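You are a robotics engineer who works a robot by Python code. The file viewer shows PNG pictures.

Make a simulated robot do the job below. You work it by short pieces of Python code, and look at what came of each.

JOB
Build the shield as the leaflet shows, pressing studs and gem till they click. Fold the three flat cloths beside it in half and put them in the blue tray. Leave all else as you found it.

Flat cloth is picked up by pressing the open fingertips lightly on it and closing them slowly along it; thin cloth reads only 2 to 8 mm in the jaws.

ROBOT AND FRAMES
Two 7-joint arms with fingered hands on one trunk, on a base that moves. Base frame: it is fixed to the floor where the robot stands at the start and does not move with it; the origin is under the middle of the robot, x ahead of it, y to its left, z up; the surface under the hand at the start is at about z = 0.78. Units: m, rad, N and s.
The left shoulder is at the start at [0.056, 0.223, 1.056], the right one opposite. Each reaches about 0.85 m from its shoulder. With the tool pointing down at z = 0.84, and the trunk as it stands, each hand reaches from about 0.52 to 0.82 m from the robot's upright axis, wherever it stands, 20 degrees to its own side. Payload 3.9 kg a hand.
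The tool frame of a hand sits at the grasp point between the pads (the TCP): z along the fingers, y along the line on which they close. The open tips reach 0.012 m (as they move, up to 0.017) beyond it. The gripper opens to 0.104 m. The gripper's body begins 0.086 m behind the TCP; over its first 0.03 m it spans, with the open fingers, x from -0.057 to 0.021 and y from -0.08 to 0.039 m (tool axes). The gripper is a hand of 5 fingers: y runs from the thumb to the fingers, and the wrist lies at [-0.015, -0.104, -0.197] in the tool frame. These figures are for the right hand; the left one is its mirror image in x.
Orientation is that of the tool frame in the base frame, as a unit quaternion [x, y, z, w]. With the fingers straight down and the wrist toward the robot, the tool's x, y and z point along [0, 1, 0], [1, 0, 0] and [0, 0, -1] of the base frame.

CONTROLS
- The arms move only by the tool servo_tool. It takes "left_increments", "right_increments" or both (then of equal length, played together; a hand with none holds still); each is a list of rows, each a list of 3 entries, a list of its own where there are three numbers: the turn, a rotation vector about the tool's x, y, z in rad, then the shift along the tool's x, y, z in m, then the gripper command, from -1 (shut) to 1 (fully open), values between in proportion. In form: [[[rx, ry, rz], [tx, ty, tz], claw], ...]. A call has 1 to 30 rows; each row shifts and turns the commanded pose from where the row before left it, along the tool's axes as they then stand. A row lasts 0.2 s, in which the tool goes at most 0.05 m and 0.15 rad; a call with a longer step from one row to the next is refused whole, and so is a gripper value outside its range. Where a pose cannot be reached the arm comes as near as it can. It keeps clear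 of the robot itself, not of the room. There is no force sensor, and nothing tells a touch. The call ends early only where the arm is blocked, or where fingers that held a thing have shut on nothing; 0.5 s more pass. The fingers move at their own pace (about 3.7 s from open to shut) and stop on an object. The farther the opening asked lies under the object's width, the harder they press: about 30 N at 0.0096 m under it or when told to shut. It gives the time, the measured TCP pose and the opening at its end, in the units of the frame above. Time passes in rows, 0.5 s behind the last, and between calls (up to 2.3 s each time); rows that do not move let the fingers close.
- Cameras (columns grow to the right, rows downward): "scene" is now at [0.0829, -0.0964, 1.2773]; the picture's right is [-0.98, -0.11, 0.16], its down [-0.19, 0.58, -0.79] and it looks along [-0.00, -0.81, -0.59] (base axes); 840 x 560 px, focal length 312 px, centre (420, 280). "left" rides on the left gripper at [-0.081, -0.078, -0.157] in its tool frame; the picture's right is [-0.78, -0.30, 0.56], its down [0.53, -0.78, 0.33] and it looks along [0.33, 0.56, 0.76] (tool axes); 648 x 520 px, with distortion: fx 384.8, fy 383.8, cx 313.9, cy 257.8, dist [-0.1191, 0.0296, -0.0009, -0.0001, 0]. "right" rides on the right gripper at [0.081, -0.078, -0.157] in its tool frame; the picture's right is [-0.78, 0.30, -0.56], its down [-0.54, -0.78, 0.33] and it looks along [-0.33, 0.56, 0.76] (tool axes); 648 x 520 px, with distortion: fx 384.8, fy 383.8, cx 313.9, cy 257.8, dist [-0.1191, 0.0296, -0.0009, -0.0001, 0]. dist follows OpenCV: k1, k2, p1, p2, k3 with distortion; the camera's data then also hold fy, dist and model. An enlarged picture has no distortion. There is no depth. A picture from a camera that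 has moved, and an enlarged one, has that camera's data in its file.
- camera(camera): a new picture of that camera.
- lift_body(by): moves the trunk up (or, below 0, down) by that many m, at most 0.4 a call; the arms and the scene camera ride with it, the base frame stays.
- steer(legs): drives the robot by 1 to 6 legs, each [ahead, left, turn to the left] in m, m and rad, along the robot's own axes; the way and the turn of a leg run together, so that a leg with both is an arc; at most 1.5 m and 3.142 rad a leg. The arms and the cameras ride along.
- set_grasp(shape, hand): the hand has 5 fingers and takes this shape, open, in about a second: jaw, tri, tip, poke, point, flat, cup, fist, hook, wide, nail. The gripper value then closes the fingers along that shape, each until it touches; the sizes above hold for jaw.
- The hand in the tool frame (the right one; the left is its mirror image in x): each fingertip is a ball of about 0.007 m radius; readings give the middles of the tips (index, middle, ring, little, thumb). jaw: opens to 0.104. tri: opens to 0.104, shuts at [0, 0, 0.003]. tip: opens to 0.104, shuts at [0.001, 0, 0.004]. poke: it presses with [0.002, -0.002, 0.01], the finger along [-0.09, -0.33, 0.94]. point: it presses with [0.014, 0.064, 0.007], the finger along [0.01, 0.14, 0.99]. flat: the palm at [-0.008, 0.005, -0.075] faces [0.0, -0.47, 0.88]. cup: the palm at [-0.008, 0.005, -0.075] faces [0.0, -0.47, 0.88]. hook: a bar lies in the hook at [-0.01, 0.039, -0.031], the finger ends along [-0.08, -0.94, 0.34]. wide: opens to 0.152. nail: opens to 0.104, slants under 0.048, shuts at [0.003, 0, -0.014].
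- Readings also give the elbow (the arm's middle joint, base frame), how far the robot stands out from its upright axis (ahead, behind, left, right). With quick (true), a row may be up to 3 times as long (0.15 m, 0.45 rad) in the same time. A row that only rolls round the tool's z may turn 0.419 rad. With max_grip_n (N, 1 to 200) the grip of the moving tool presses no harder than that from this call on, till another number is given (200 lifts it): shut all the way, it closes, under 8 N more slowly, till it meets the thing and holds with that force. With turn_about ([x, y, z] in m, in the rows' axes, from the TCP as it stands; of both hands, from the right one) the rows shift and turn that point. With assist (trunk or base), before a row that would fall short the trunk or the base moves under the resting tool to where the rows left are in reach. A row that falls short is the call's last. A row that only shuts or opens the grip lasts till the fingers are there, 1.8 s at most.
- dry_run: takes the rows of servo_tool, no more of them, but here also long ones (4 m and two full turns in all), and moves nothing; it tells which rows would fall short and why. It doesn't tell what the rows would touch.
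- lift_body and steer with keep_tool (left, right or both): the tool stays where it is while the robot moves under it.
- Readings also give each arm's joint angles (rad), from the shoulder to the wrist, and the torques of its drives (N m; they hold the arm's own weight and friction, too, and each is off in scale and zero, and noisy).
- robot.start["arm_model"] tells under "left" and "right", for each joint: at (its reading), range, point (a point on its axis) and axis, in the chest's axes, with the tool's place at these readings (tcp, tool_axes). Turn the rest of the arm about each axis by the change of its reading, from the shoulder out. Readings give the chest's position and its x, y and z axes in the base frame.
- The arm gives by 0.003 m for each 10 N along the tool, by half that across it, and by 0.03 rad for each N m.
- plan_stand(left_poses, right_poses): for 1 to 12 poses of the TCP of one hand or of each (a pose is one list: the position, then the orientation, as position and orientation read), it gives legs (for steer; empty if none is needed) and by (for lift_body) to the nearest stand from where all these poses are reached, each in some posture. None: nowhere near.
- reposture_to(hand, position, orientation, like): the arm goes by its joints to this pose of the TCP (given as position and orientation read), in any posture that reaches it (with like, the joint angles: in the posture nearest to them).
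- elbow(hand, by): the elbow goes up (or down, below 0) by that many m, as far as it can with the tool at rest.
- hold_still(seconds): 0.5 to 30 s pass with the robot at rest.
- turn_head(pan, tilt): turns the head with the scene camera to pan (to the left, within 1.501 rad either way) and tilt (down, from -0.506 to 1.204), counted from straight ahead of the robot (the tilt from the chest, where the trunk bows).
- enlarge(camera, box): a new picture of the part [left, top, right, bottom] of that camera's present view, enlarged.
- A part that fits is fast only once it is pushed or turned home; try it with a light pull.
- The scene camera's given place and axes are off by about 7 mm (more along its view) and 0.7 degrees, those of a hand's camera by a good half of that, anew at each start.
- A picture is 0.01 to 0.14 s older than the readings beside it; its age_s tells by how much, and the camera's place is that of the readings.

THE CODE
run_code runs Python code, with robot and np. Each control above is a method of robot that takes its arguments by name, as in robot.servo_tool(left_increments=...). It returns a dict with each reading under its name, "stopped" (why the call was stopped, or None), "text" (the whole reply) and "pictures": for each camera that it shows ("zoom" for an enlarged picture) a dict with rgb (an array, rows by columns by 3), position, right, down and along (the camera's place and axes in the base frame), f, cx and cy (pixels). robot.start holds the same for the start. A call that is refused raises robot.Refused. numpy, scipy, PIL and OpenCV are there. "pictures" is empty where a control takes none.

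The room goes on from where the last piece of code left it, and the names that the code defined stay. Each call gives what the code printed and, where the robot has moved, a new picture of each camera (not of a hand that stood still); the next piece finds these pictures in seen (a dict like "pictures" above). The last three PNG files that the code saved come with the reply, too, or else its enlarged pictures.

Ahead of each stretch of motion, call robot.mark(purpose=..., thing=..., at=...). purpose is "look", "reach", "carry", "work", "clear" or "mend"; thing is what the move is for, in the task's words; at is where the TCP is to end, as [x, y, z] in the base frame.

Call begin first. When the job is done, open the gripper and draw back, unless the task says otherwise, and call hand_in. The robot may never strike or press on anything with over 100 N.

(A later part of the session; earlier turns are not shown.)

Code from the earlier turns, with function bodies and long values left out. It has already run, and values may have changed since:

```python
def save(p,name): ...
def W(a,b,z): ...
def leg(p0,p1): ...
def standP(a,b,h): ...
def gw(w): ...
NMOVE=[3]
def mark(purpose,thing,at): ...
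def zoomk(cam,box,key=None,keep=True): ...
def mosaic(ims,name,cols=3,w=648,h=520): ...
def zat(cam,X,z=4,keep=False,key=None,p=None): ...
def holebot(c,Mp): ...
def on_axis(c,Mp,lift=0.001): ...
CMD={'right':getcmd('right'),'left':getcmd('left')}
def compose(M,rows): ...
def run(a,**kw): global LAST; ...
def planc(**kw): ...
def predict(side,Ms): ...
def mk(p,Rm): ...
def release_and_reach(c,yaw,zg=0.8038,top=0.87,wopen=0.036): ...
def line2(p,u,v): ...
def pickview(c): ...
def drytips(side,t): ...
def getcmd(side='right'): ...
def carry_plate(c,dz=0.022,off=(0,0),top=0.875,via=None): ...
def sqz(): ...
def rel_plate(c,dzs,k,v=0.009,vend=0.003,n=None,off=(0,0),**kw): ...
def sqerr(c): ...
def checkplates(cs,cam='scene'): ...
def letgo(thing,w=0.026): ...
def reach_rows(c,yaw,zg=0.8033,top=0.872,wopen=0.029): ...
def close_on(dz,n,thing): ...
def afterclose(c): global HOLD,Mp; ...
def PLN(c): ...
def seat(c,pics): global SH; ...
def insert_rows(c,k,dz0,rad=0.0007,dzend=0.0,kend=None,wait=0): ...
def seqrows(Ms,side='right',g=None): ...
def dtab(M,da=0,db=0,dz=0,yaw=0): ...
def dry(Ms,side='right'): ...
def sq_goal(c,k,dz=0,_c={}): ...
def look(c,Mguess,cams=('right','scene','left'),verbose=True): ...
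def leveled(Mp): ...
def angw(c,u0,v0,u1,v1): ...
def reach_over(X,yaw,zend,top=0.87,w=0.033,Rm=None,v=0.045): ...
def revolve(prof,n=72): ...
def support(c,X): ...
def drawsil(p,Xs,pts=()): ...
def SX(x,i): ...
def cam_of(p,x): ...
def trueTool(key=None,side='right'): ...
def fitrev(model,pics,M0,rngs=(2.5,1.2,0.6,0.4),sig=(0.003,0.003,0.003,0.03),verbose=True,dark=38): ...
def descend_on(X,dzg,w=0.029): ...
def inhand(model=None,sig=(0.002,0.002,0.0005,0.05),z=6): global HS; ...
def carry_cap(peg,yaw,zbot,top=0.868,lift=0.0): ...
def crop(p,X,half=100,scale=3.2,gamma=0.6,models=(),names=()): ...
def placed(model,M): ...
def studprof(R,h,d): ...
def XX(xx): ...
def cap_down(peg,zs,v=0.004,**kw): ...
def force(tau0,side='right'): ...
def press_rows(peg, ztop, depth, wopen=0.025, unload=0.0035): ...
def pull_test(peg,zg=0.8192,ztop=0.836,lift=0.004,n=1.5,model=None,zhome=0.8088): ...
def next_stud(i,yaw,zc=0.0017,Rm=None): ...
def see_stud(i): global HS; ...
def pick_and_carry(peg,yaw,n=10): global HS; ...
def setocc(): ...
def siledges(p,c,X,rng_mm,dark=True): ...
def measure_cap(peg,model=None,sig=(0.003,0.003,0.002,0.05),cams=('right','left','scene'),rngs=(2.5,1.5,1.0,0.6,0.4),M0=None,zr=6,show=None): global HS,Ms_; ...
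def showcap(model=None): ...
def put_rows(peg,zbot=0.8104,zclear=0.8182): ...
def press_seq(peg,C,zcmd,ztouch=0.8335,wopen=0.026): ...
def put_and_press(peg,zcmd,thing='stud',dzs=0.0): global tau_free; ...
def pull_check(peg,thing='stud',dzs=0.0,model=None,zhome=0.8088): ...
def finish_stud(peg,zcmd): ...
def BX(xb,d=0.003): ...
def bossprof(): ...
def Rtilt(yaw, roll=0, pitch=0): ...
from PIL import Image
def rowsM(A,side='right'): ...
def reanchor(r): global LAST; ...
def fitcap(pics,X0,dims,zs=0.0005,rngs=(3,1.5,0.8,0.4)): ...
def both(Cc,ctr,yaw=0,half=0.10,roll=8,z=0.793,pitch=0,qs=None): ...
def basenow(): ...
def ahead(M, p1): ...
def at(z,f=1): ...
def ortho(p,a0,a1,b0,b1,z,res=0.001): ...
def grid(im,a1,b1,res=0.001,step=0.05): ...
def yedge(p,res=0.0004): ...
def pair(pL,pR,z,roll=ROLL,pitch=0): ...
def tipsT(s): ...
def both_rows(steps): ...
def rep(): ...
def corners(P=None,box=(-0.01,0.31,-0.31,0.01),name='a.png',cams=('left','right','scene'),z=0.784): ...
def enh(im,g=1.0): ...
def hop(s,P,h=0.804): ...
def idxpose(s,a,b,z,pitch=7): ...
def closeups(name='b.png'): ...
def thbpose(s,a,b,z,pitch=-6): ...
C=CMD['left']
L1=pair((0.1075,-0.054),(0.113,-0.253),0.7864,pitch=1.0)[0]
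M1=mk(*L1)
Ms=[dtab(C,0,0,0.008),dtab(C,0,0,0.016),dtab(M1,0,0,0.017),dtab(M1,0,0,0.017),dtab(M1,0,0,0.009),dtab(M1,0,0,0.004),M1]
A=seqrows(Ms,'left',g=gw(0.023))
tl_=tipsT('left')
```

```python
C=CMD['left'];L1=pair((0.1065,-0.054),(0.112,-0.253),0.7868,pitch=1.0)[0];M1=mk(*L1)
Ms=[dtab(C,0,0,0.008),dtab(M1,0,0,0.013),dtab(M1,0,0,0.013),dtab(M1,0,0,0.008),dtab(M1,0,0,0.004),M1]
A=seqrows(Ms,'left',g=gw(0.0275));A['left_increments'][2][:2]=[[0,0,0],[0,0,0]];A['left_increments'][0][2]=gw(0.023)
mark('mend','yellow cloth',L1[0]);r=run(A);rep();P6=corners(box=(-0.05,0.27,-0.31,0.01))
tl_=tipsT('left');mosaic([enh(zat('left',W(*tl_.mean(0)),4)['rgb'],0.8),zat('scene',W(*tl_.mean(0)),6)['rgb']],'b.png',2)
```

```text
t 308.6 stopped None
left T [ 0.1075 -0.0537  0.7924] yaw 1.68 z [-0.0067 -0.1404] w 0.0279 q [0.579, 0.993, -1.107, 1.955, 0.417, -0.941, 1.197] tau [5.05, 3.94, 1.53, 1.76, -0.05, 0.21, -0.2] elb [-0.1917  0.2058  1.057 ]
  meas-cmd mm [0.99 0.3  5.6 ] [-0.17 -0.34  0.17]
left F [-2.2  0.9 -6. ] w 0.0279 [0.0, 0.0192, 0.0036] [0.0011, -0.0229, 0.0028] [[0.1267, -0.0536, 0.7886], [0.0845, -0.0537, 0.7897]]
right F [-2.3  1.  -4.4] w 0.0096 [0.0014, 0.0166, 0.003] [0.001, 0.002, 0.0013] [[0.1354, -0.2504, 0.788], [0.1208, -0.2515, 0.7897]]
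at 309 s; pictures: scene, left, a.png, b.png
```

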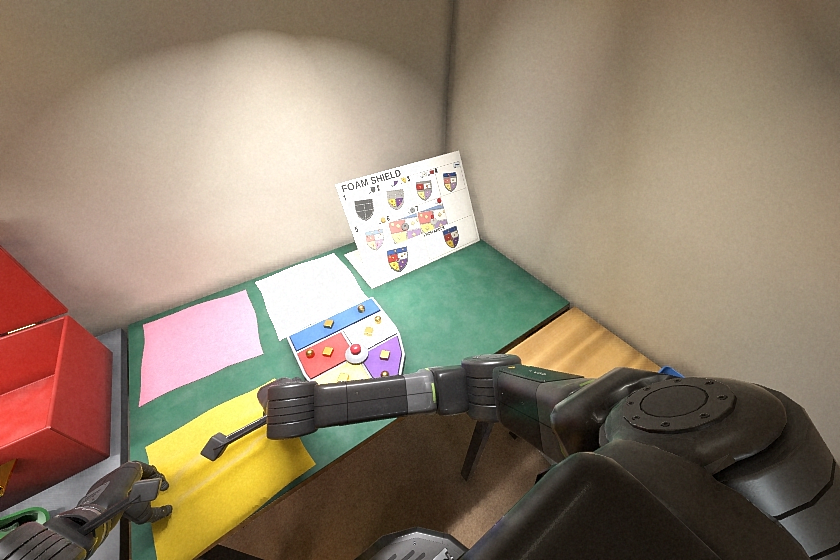

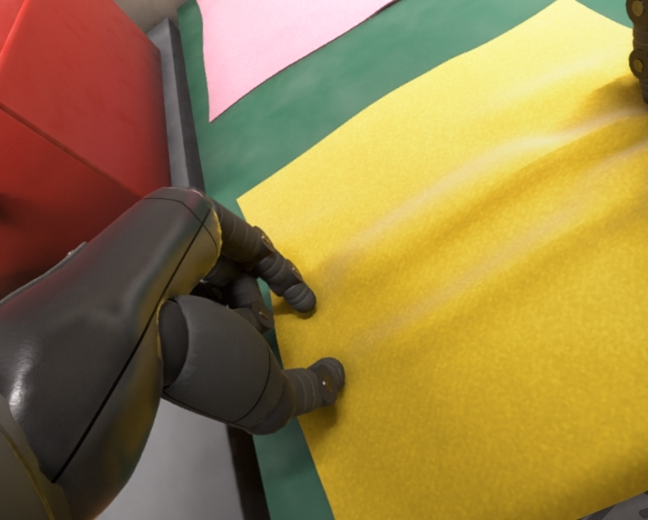

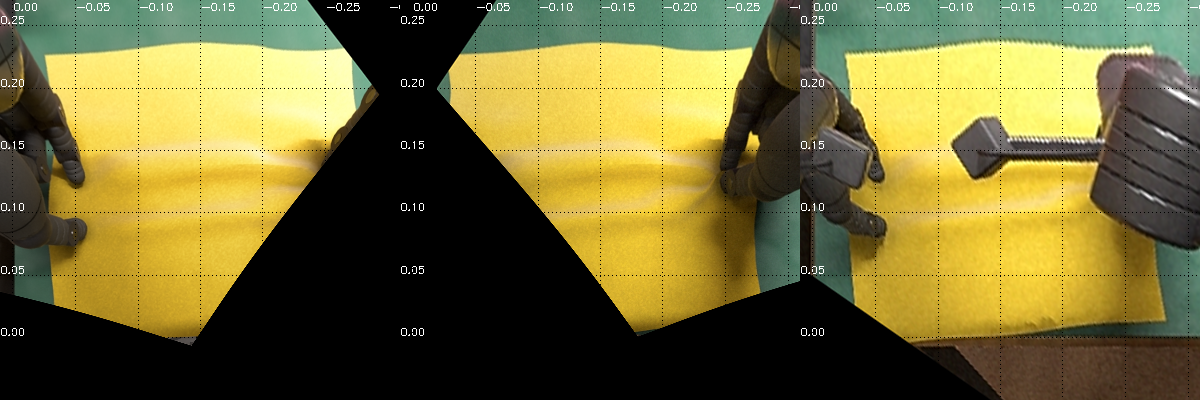

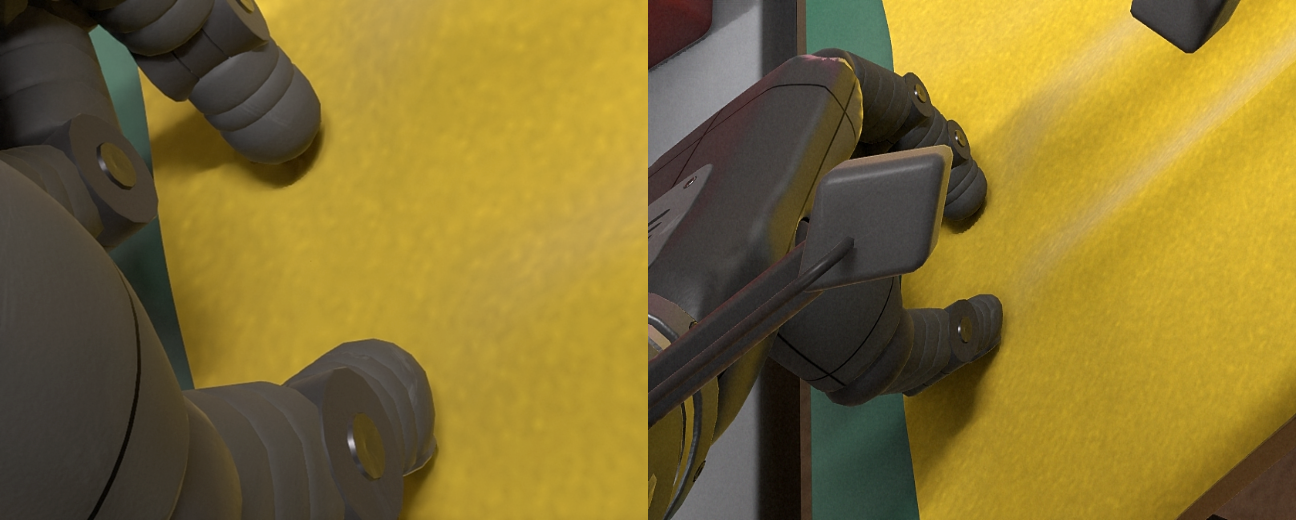

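```python
mark('work','yellow cloth',CMD['left'][:3,3])
r=run({'left_increments':[[[0,0,0],[0,0,0],-1.0]]},max_grip_n=7.5);rep();P6=corners(box=(-0.05,0.27,-0.31,0.01));closeups()
```

```text
t 310.1 stopped None
left T [ 0.1087 -0.0539  0.7912] yaw 1.69 z [-0.0034 -0.1427] w 0.0144 q [0.578, 0.99, -1.107, 1.951, 0.412, -0.937, 1.199] tau [5.38, 3.86, 1.52, 2.31, 0.11, 0.09, -0.29] elb [-0.1914  0.2049  1.056 ]
  meas-cmd mm [2.23 0.1  4.4 ] [-0.35 -0.47  0.18]
left F [-3.4  1.3 -4.3] w 0.0144 [-0.0014, 0.0087, 0.0031] [0.0, -0.0097, 0.001] [[0.1175, -0.0555, 0.7883], [0.099, -0.0543, 0.7903]]
right F [-1.   1.  -5.3] w 0.0096 [0.0014, 0.0166, 0.003] [0.001, 0.002, 0.0013] [[0.1355, -0.2504, 0.7879], [0.1209, -0.2515, 0.7896]]
at 310 s; pictures: scene, left, a.png, b.png
```

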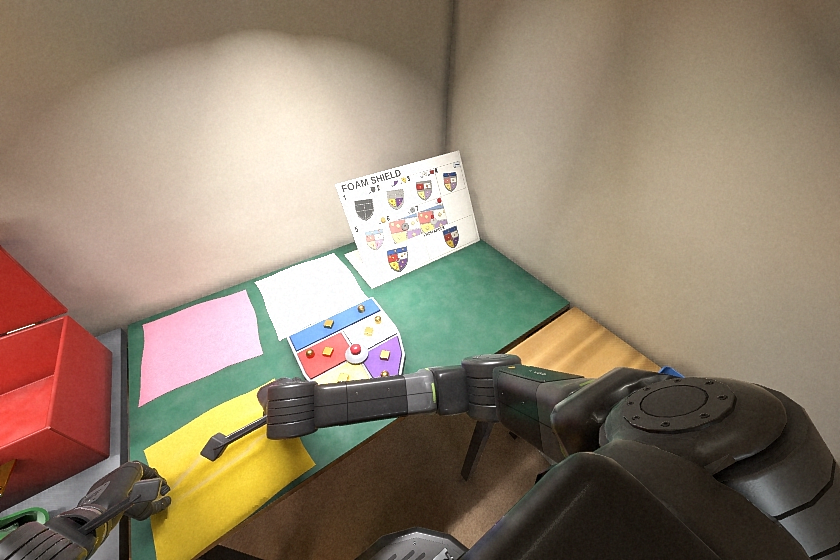

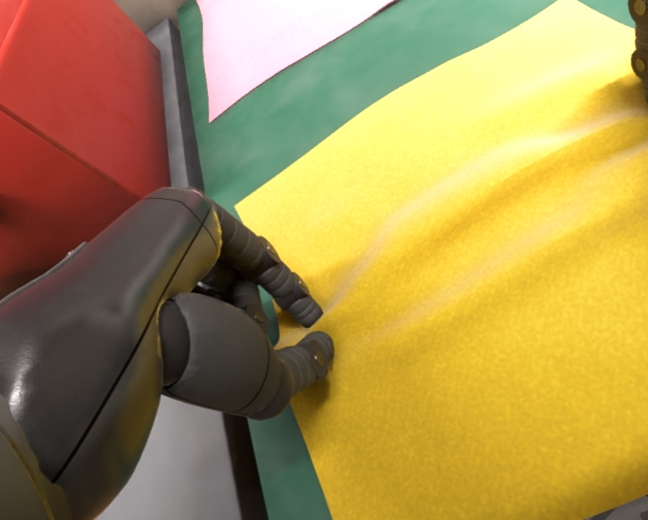

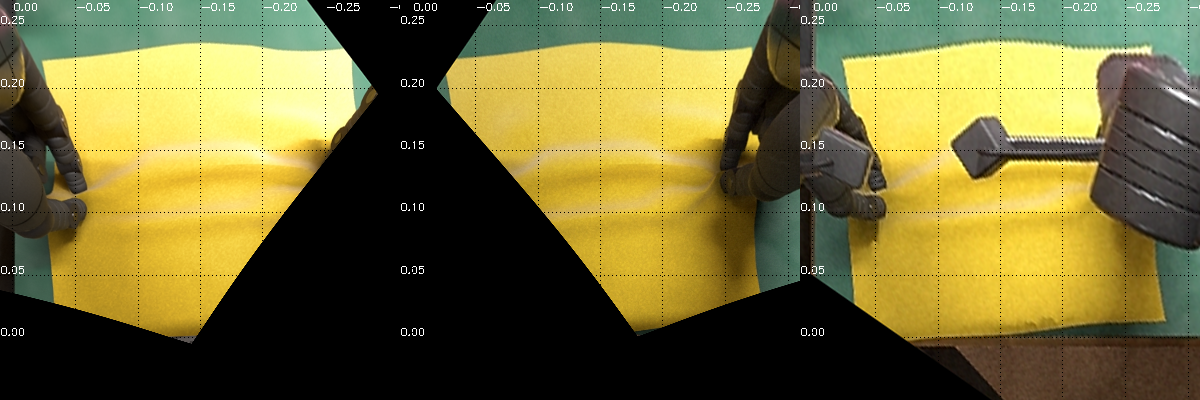

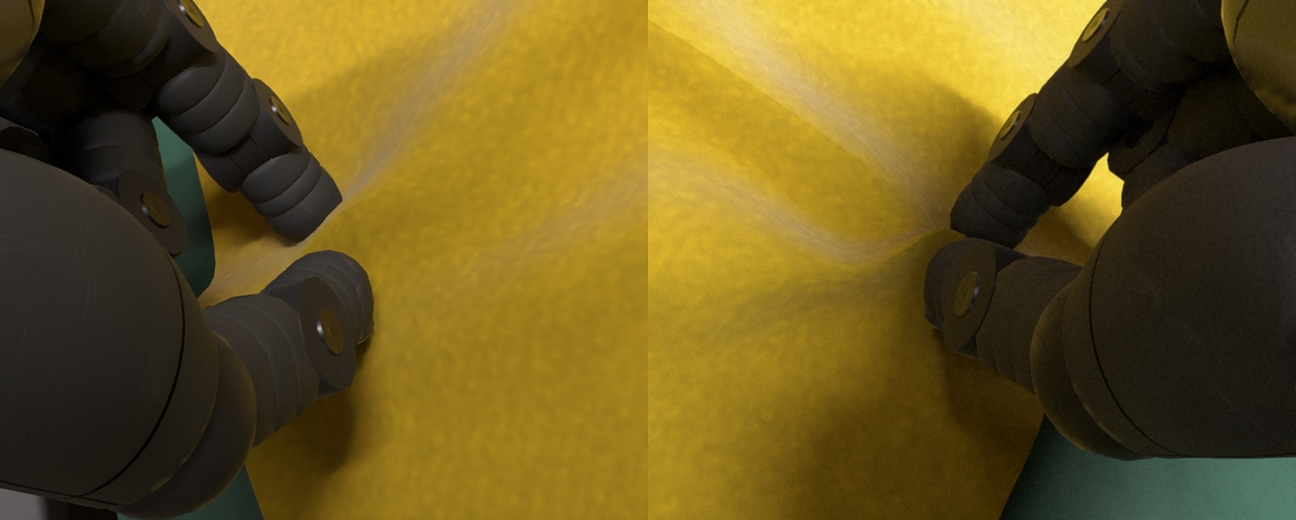

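```python
A=both_rows([((0,0,0.001),(0,0,0.001),-1.0)]*3)
r=run(A,max_grip_n=15);rep();P6=corners(box=(-0.05,0.27,-0.31,0.01));closeups()
```

```text
t 311.3 stopped None
left T [ 0.1076 -0.0544  0.7916] yaw 1.67 z [-0.0078 -0.1421] w 0.0099 q [0.579, 0.991, -1.107, 1.953, 0.415, -0.941, 1.199] tau [5.92, 4.54, 2.25, 2.1, -0.22, 0.11, -0.29] elb [-0.1914  0.2049  1.056 ]
right T [ 0.1187 -0.2521  0.7908] yaw 1.68 z [-0.0159  0.1392] w 0.0093 q [0.637, 0.258, -1.162, 1.696, 0.143, -1.333, 1.215] tau [11.8, -1.37, 2.8, 4.11, -0.15, 0.15, -0.04] elb [-0.1118 -0.5711  0.959 ]
  meas-cmd mm [ 1.13 -0.39  3.8 ] [-0.24 -0.24  0.16]
  meas-cmd mm [1.18 0.85 1.4 ] [-0.07 -0.3  -0.11]
left F [-2.7  2.2 -3.1] w 0.0099 [-0.0002, 0.007, 0.0036] [0.0002, -0.0075, 0.0016] [[0.1146, -0.0549, 0.788], [0.1001, -0.0546, 0.7901]]
right F [-1.3  1.4 -3.9] w 0.0093 [0.0001, 0.0161, 0.0033] [0.0013, 0.0029, 0.0015] [[0.1347, -0.2511, 0.7874], [0.1215, -0.2506, 0.7895]]
at 311 s; pictures: scene, left, a.png, b.png
```

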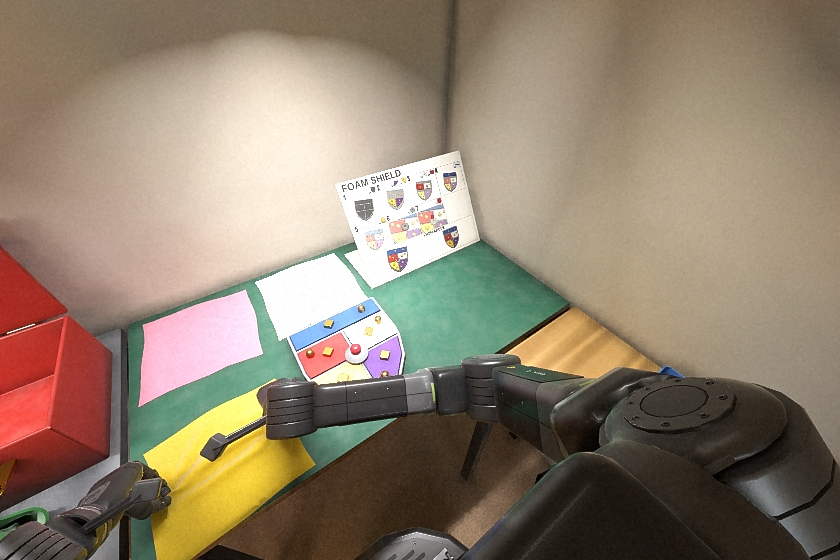

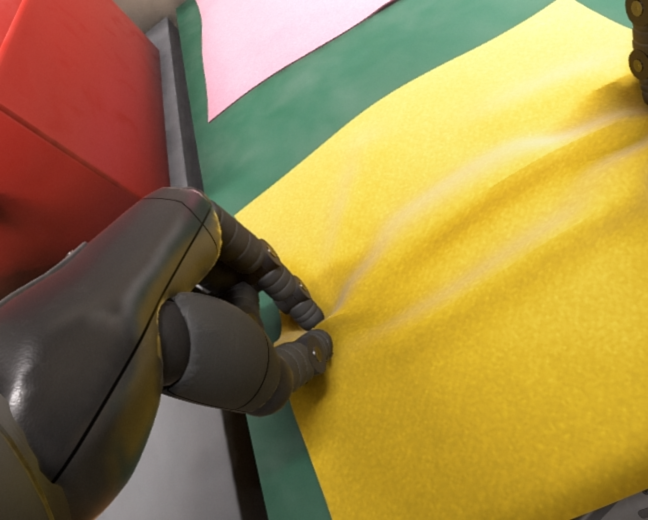

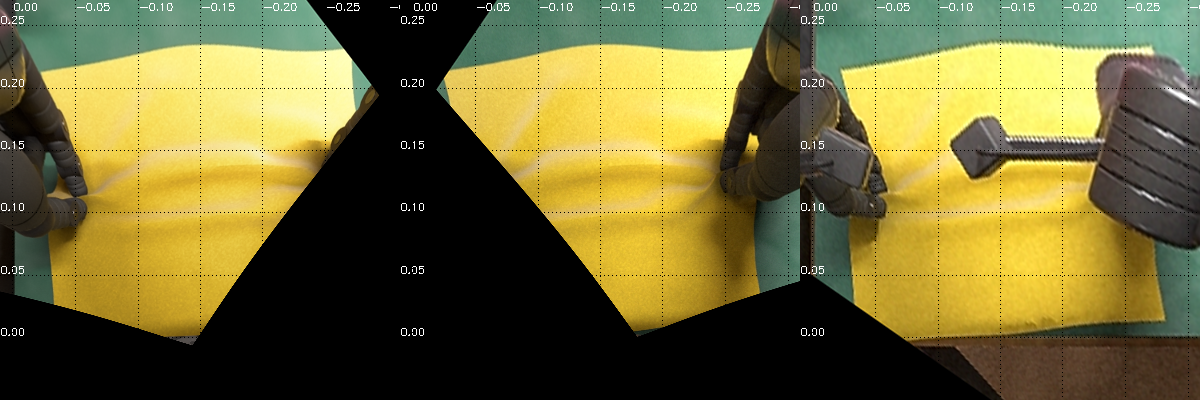

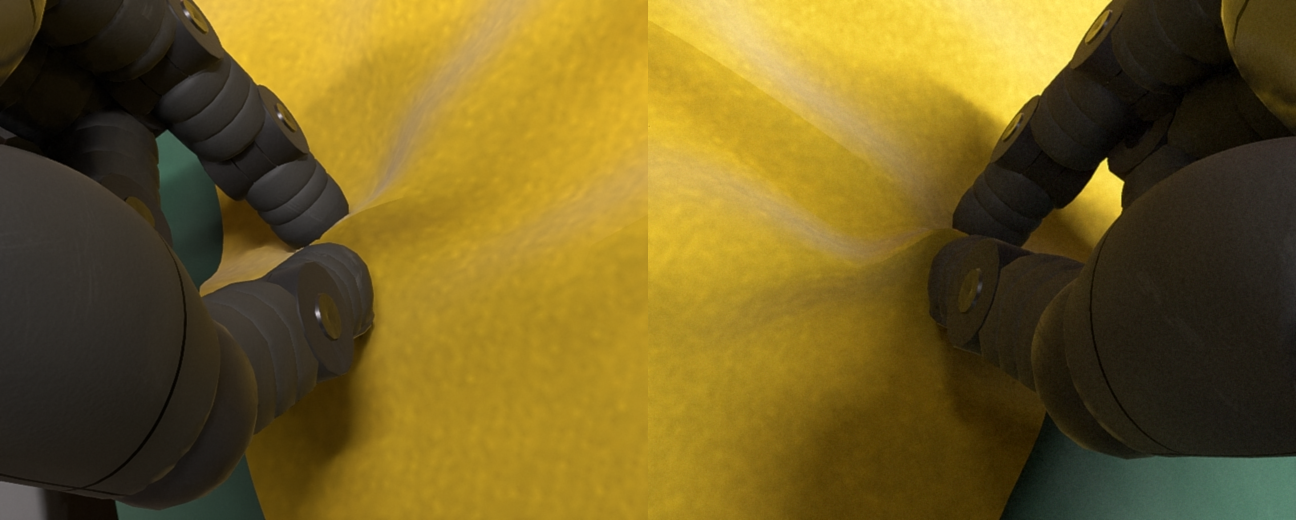

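```python
mark('work','yellow cloth',CMD['right'][:3,3]+[0,0,0.17])
A=both_rows([((0,0,z+0.002*min(1,z/0.01)),(0,0,z),-1.0) for z in (0.003,0.009,0.018,0.030,0.042,0.050)])
r=run(A);rep();closeups()
```

```text
t 313.0 stopped None
left T [ 0.1066 -0.0535  0.8406] yaw 1.66 z [-0.0122 -0.1415] w 0.0051 q [0.642, 1.042, -1.065, 2.063, 0.522, -1.044, 1.169] tau [7.42, 4.3, 3.72, 2.51, -0.4, 0.55, -0.19] elb [-0.1897  0.215   1.076 ]
right T [ 0.1176 -0.2524  0.8394] yaw 1.69 z [-0.0187  0.1386] w 0.009 q [0.696, 0.262, -1.131, 1.803, 0.211, -1.466, 1.199] tau [14.37, -1.54, 4.81, 4.34, -0.57, 0.28, -0.04] elb [-0.0963 -0.573   0.972 ]
  meas-cmd mm [0.07 0.51 0.8 ] [-0.12 -0.02  0.15]
  meas-cmd mm [0.11 0.58 0.  ] [-0.05 -0.14 -0.1 ]
left F [-1.1  1.2 -1.2] w 0.0051 [-0.0018, 0.006, 0.0034] [-0.0002, -0.0069, 0.0016] [[0.1126, -0.0556, 0.8374], [0.0997, -0.0541, 0.8392]]
right F [ 1.7  0.2 -0.9] w 0.009 [-0.0001, 0.0151, 0.0031] [0.0013, 0.0029, 0.0015] [[0.1326, -0.2516, 0.8361], [0.1204, -0.2508, 0.8381]]
at 313 s; pictures: scene, right, left, b.png
```

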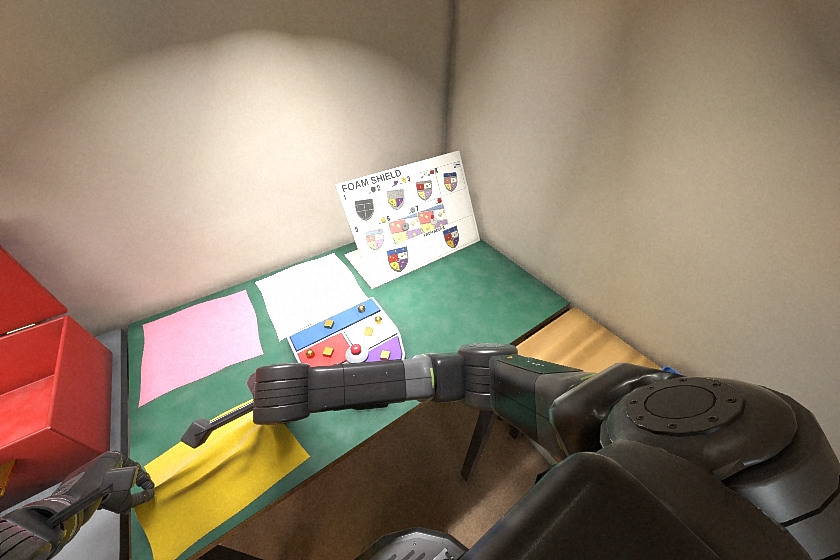

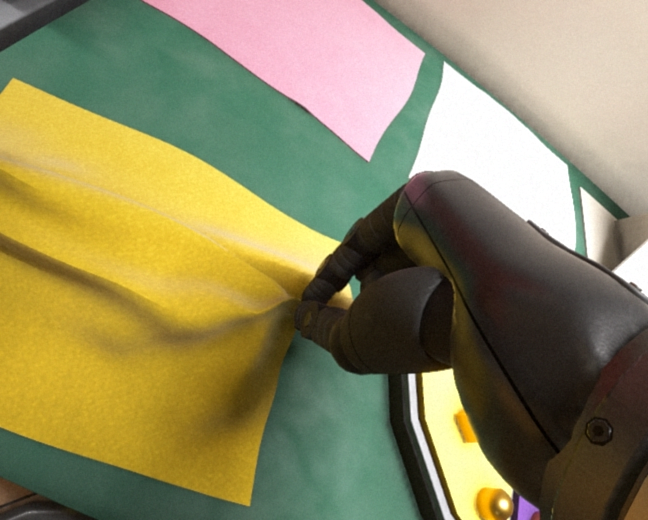

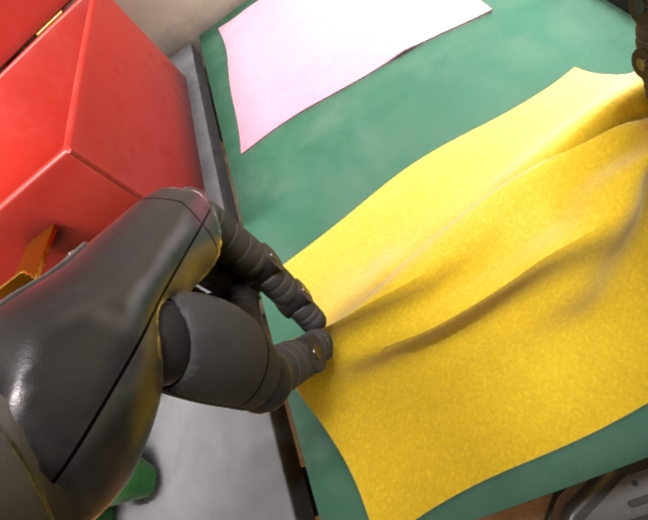

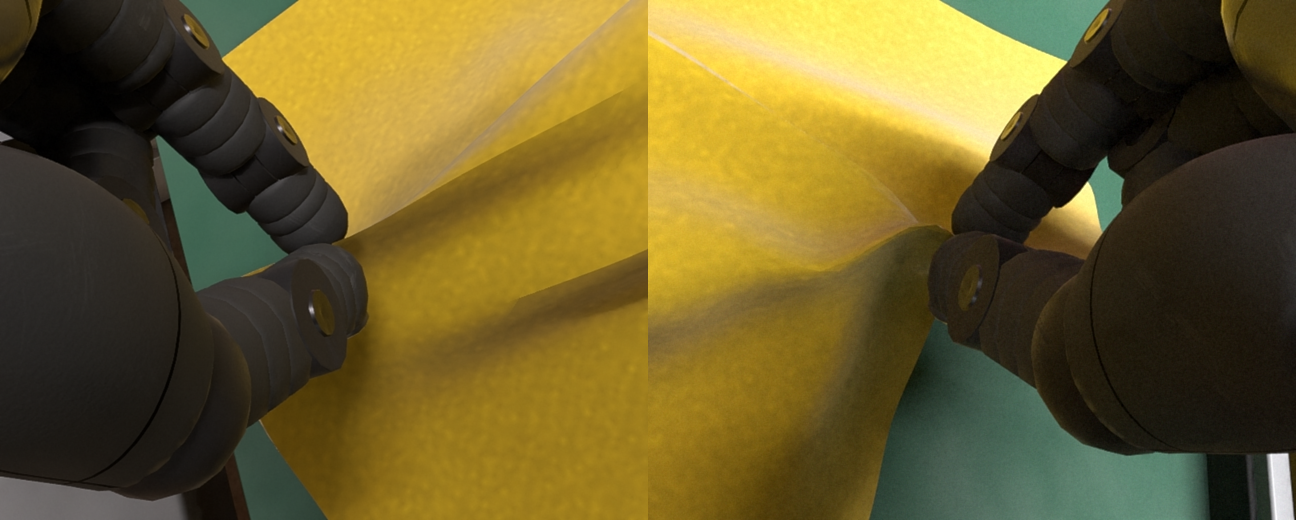

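```python
tr_=tipsT('right');tl_=tipsT('left')
a=zat('right',W(*tr_.mean(0)),6);b=zoomk('left',[520,30,648,132.7],keep=False);c_=zoomk('scene',[110,380,330,526.7],keep=False);d_=zat('left',W(*tl_.mean(0)),6)
mosaic([enh(a['rgb'],0.7),b['rgb'],c_['rgb'],enh(d_['rgb'],0.7)],'b.png',2);P6=corners(box=(-0.05,0.27,-0.31,0.01))
```

```text
at 313 s; pictures: b.png, a.png
```

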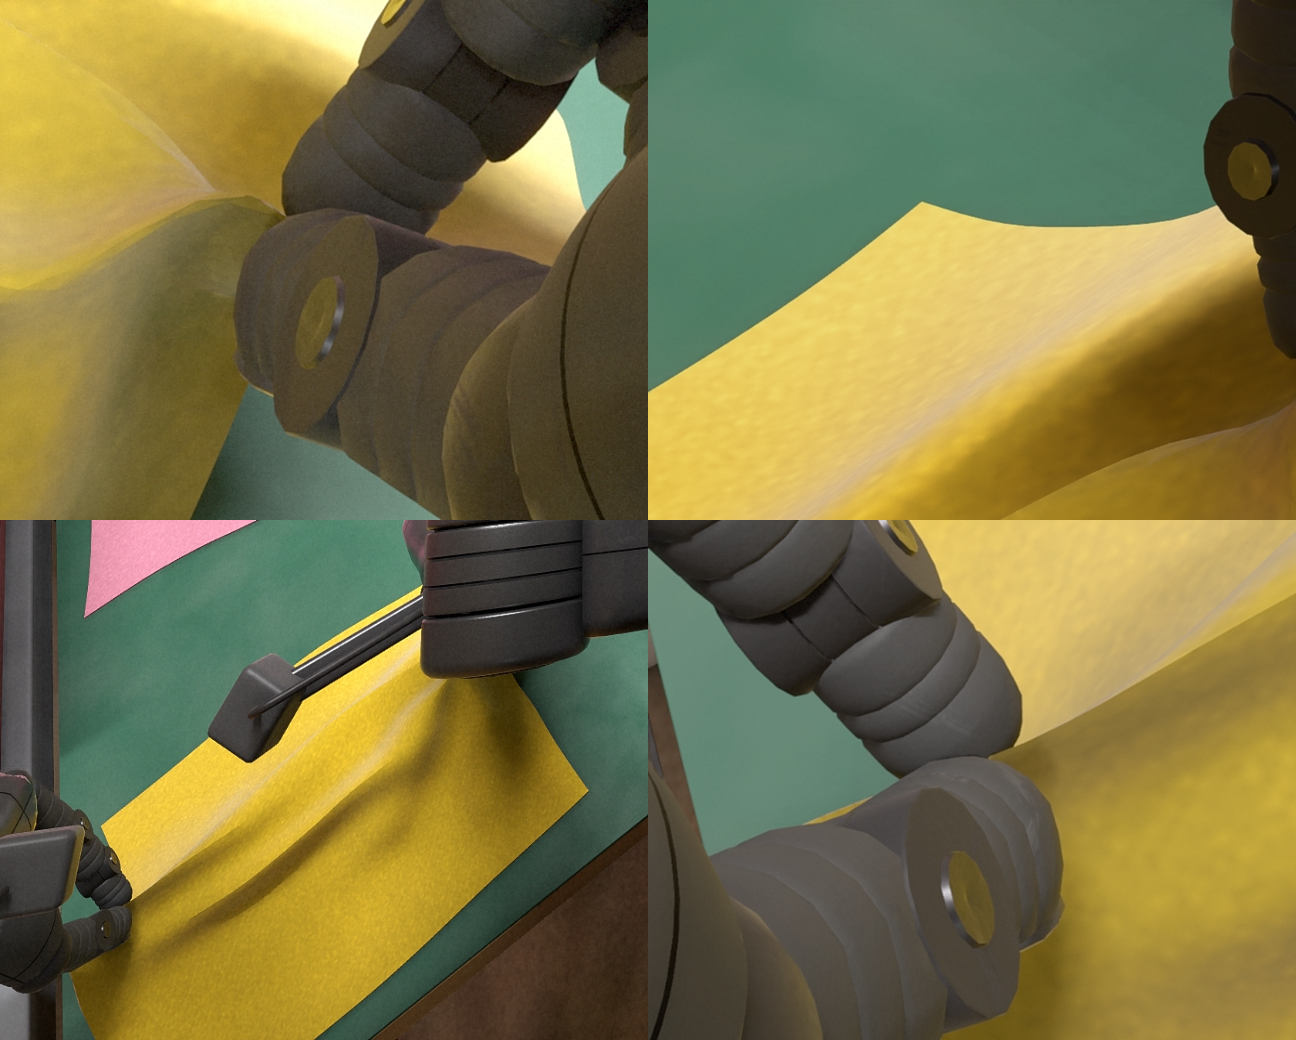

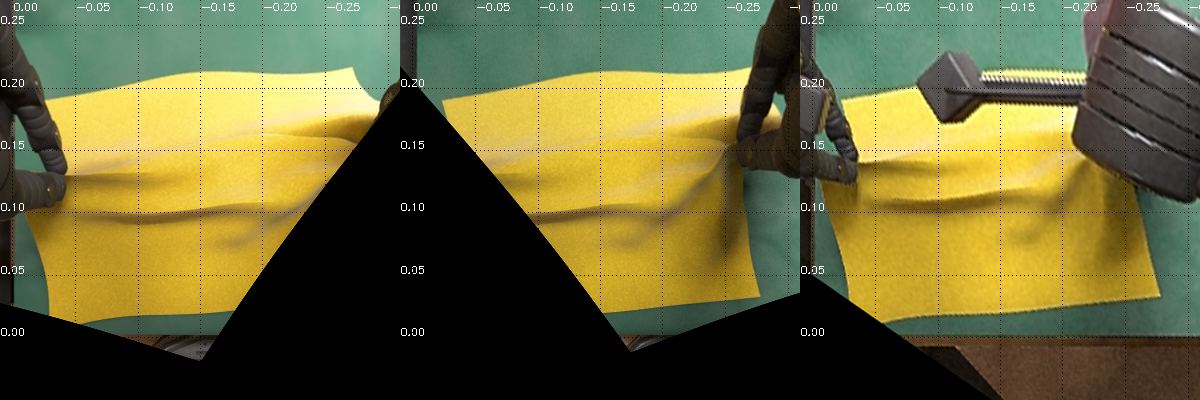

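```python
H=0.145
A=both_rows([((0.02*f,0,H*f),(0.02*f,0,H*f+0.001*f),-1.0) for f in (0.04,0.12,0.22,0.33,0.44,0.55,0.66,0.77,0.87,0.95,1.0)])
d=robot.dry_run(**A);print(d['text'][:40])
for s in ('left','right'):predict(s,rowsM(A,s)[-1:])
mark('work','yellow cloth',rowsM(A,'right')[-1][:3,3]);r=run(A);rep()
c_=zoomk('scene',[60,330,340,516.7],keep=False);save(c_,'a.png')
```

```text
every row is in reach
left fingertips at
pred [ 0.97  1.07 -0.97  2.16  0.89 -1.33  1.07] err 0.0000 margin 0.35 elbow [-0.155  0.223  1.125] wrist [ 0.024 -0.014  1.18 ]
pred [ 1.02  0.25 -1.06  1.9   0.52 -1.72  1.23] err 0.0000 margin 0.28 elbow [-0.028 -0.566  1.053] wrist [ 0.038 -0.298  1.18 ]
t 316.3 stopped None
left T [ 0.1269 -0.0539  0.985 ] yaw 1.56 z [-0.0124 -0.1415] w 0.0045 q [0.951, 1.068, -0.939, 2.166, 0.89, -1.337, 1.066] tau [7.91, 3.28, 4.04, 1.36, -0.46, 0.53, -0.13] elb [-0.1575  0.2201  1.123 ]
right T [ 0.1377 -0.2524  0.9846] yaw 1.70 z [-0.0215  0.1381] w 0.009 q [0.981, 0.215, -1.014, 1.899, 0.475, -1.758, 1.18] tau [15.34, -0.57, 4.99, 3.02, -0.61, 0.38, -0.01] elb [-0.0323 -0.5588  1.04  ]
  meas-cmd mm [0.38 0.06 0.2 ] [-0.13 -0.02  0.05]
  meas-cmd mm [ 0.16  0.57 -0.8 ] [-0.02  0.02 -0.09]
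left F [ 3.8 -2.2 -3.9] w 0.0045 [-0.0018, 0.006, 0.0034] [0.0003, -0.0069, 0.0014] [[0.1329, -0.056, 0.9818], [0.12, -0.054, 0.9837]]
right F [ 5.  -1.2 -1.2] w 0.009 [-0.0001, 0.0151, 0.0031] [0.0013, 0.0029, 0.0015] [[0.1527, -0.2517, 0.9813], [0.1405, -0.2508, 0.9832]]
at 317 s; pictures: scene, right, left, a.png
```

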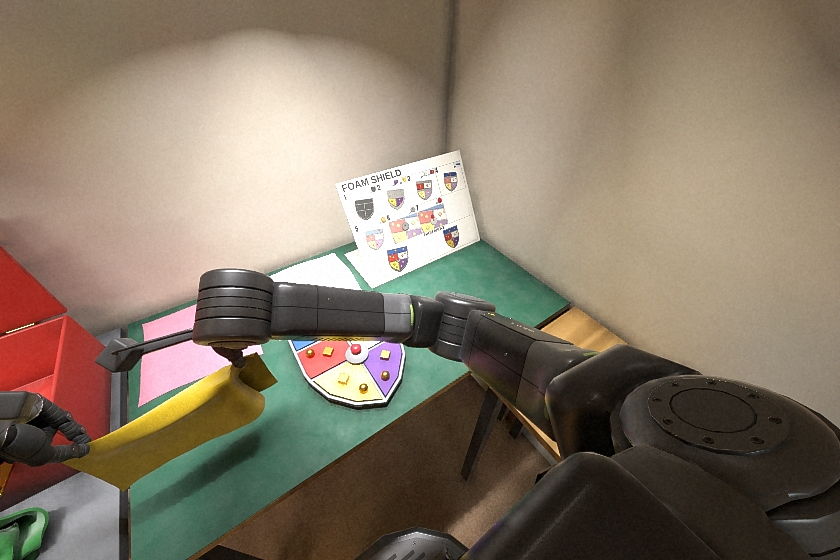

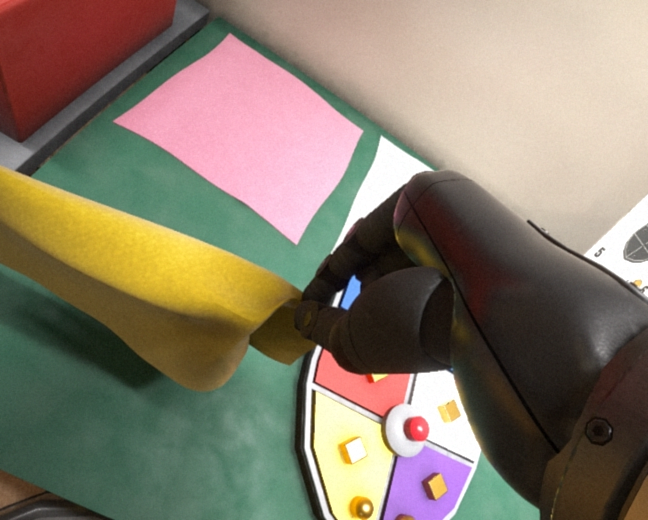

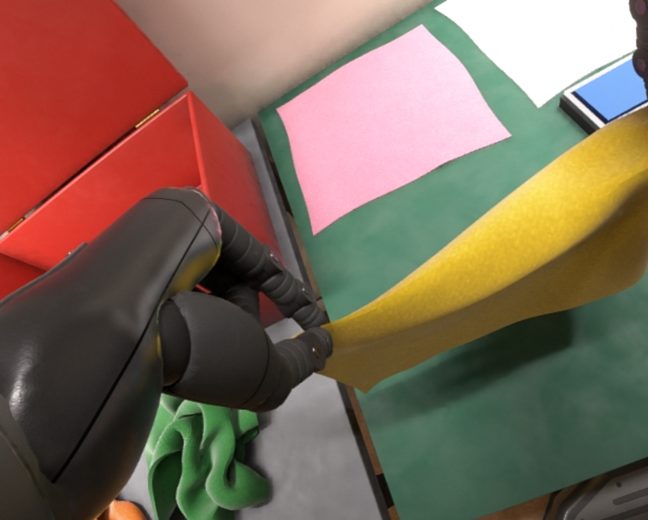

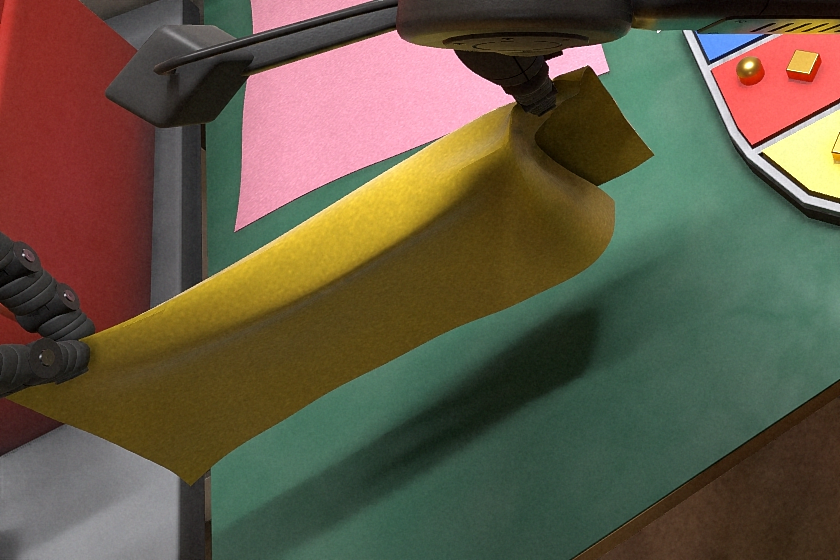

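```python
a=zoomk('right',[150,250,350,410.5],keep=False);b=zoomk('scene',[190,335,330,428.3],keep=False);c_=zoomk('left',[290,290,450,418.4],keep=False);d_=zoomk('scene',[50,420,190,513.3],keep=False)
mosaic([enh(p['rgb'],0.75) for p in (a,b,c_,d_)],'b.png',2,700,520);HP=(a,b,c_,d_)
```

```text
at 317 s; pictures: b.png
```

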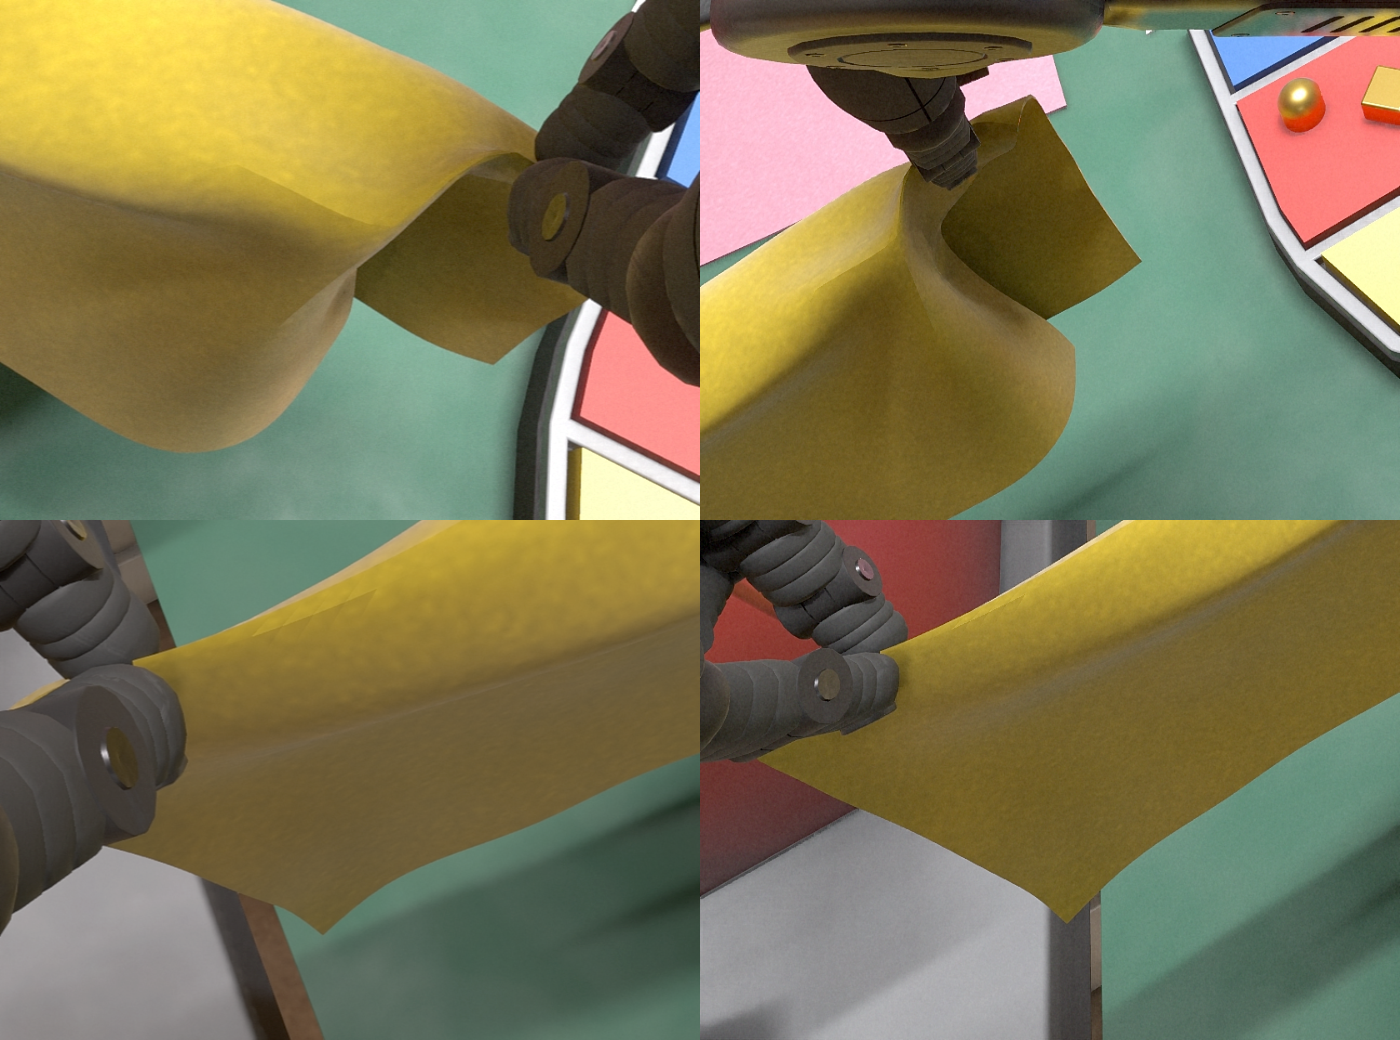

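```python
mark('carry','yellow cloth',W(-0.515,-0.83,0.81))
p1=standP(-0.45,-0.26,-90)
r=robot.steer(legs=[leg(basenow(),p1)]);reanchor(r);print(r['left_grip_width'],r['right_grip_width'])
r=robot.turn_head(pan=0.0,tilt=0.8);LAST=r;NMOVE[0]+=1
```

```text
base [-0.4516 -0.261 ] h -90.0 stopped None chest z 1.2152
left [-0.2223 -0.7042  0.9848] meas-cmd [ 0.4 -0.  -0. ]
right [-0.421  -0.715   0.9845] meas-cmd [0.6 0.2 0.1]
0.0033 0.009
at 323 s; pictures: scene, right, left
```

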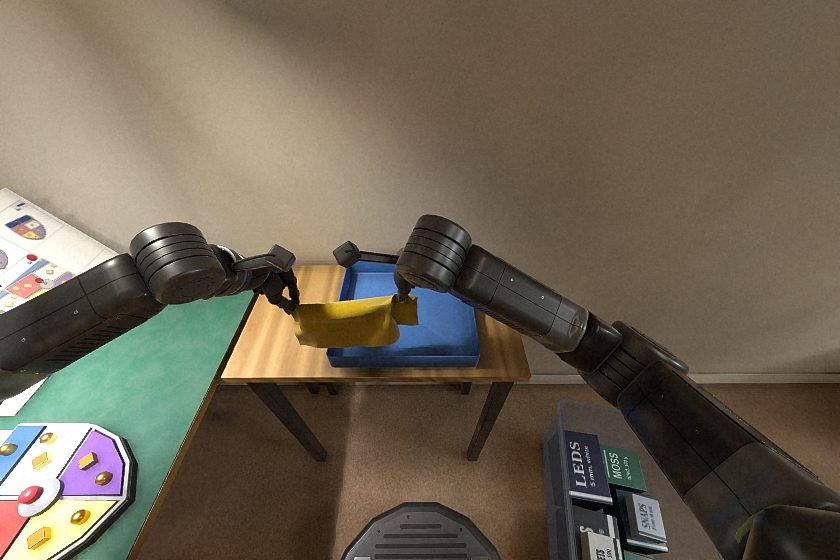

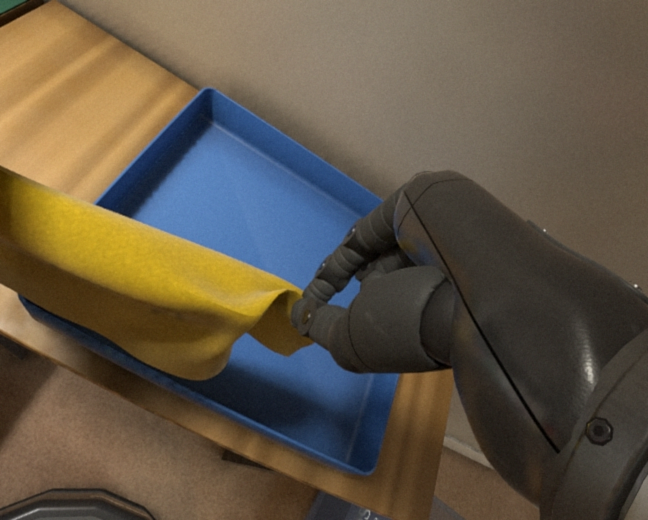

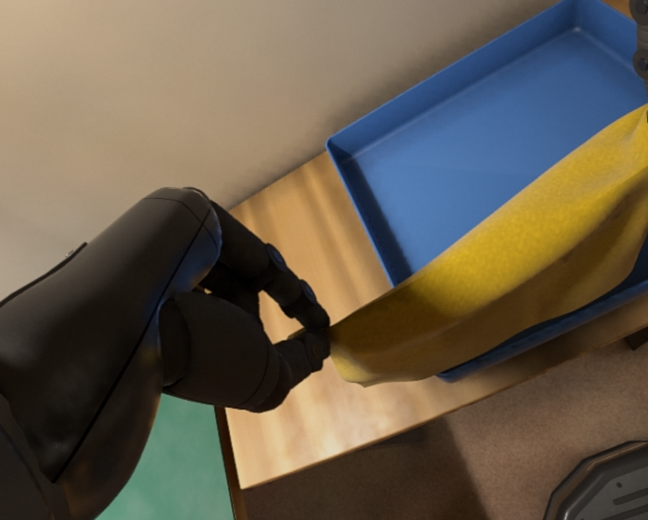

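```python
a=zoomk('left',[270,280,430,408.4],keep=False);b=zoomk('scene',[270,270,440,383.3],keep=False);c_=zoomk('right',[150,250,350,410.5],keep=False)
mosaic([enh(p['rgb'],0.65) for p in (a,c_)],'b.png',2);Image.fromarray(enh(b['rgb'],0.7)).save('a.png');HP=(a,b,c_)
print(tipsT('left'),tipsT('right'))
```

```text
[[-0.2261 -0.7084  0.9824]
 [-0.2227 -0.6968  0.9845]] [[-0.4199 -0.7288  0.9818]
 [-0.4179 -0.7183  0.9833]]
at 323 s; pictures: b.png, a.png
```

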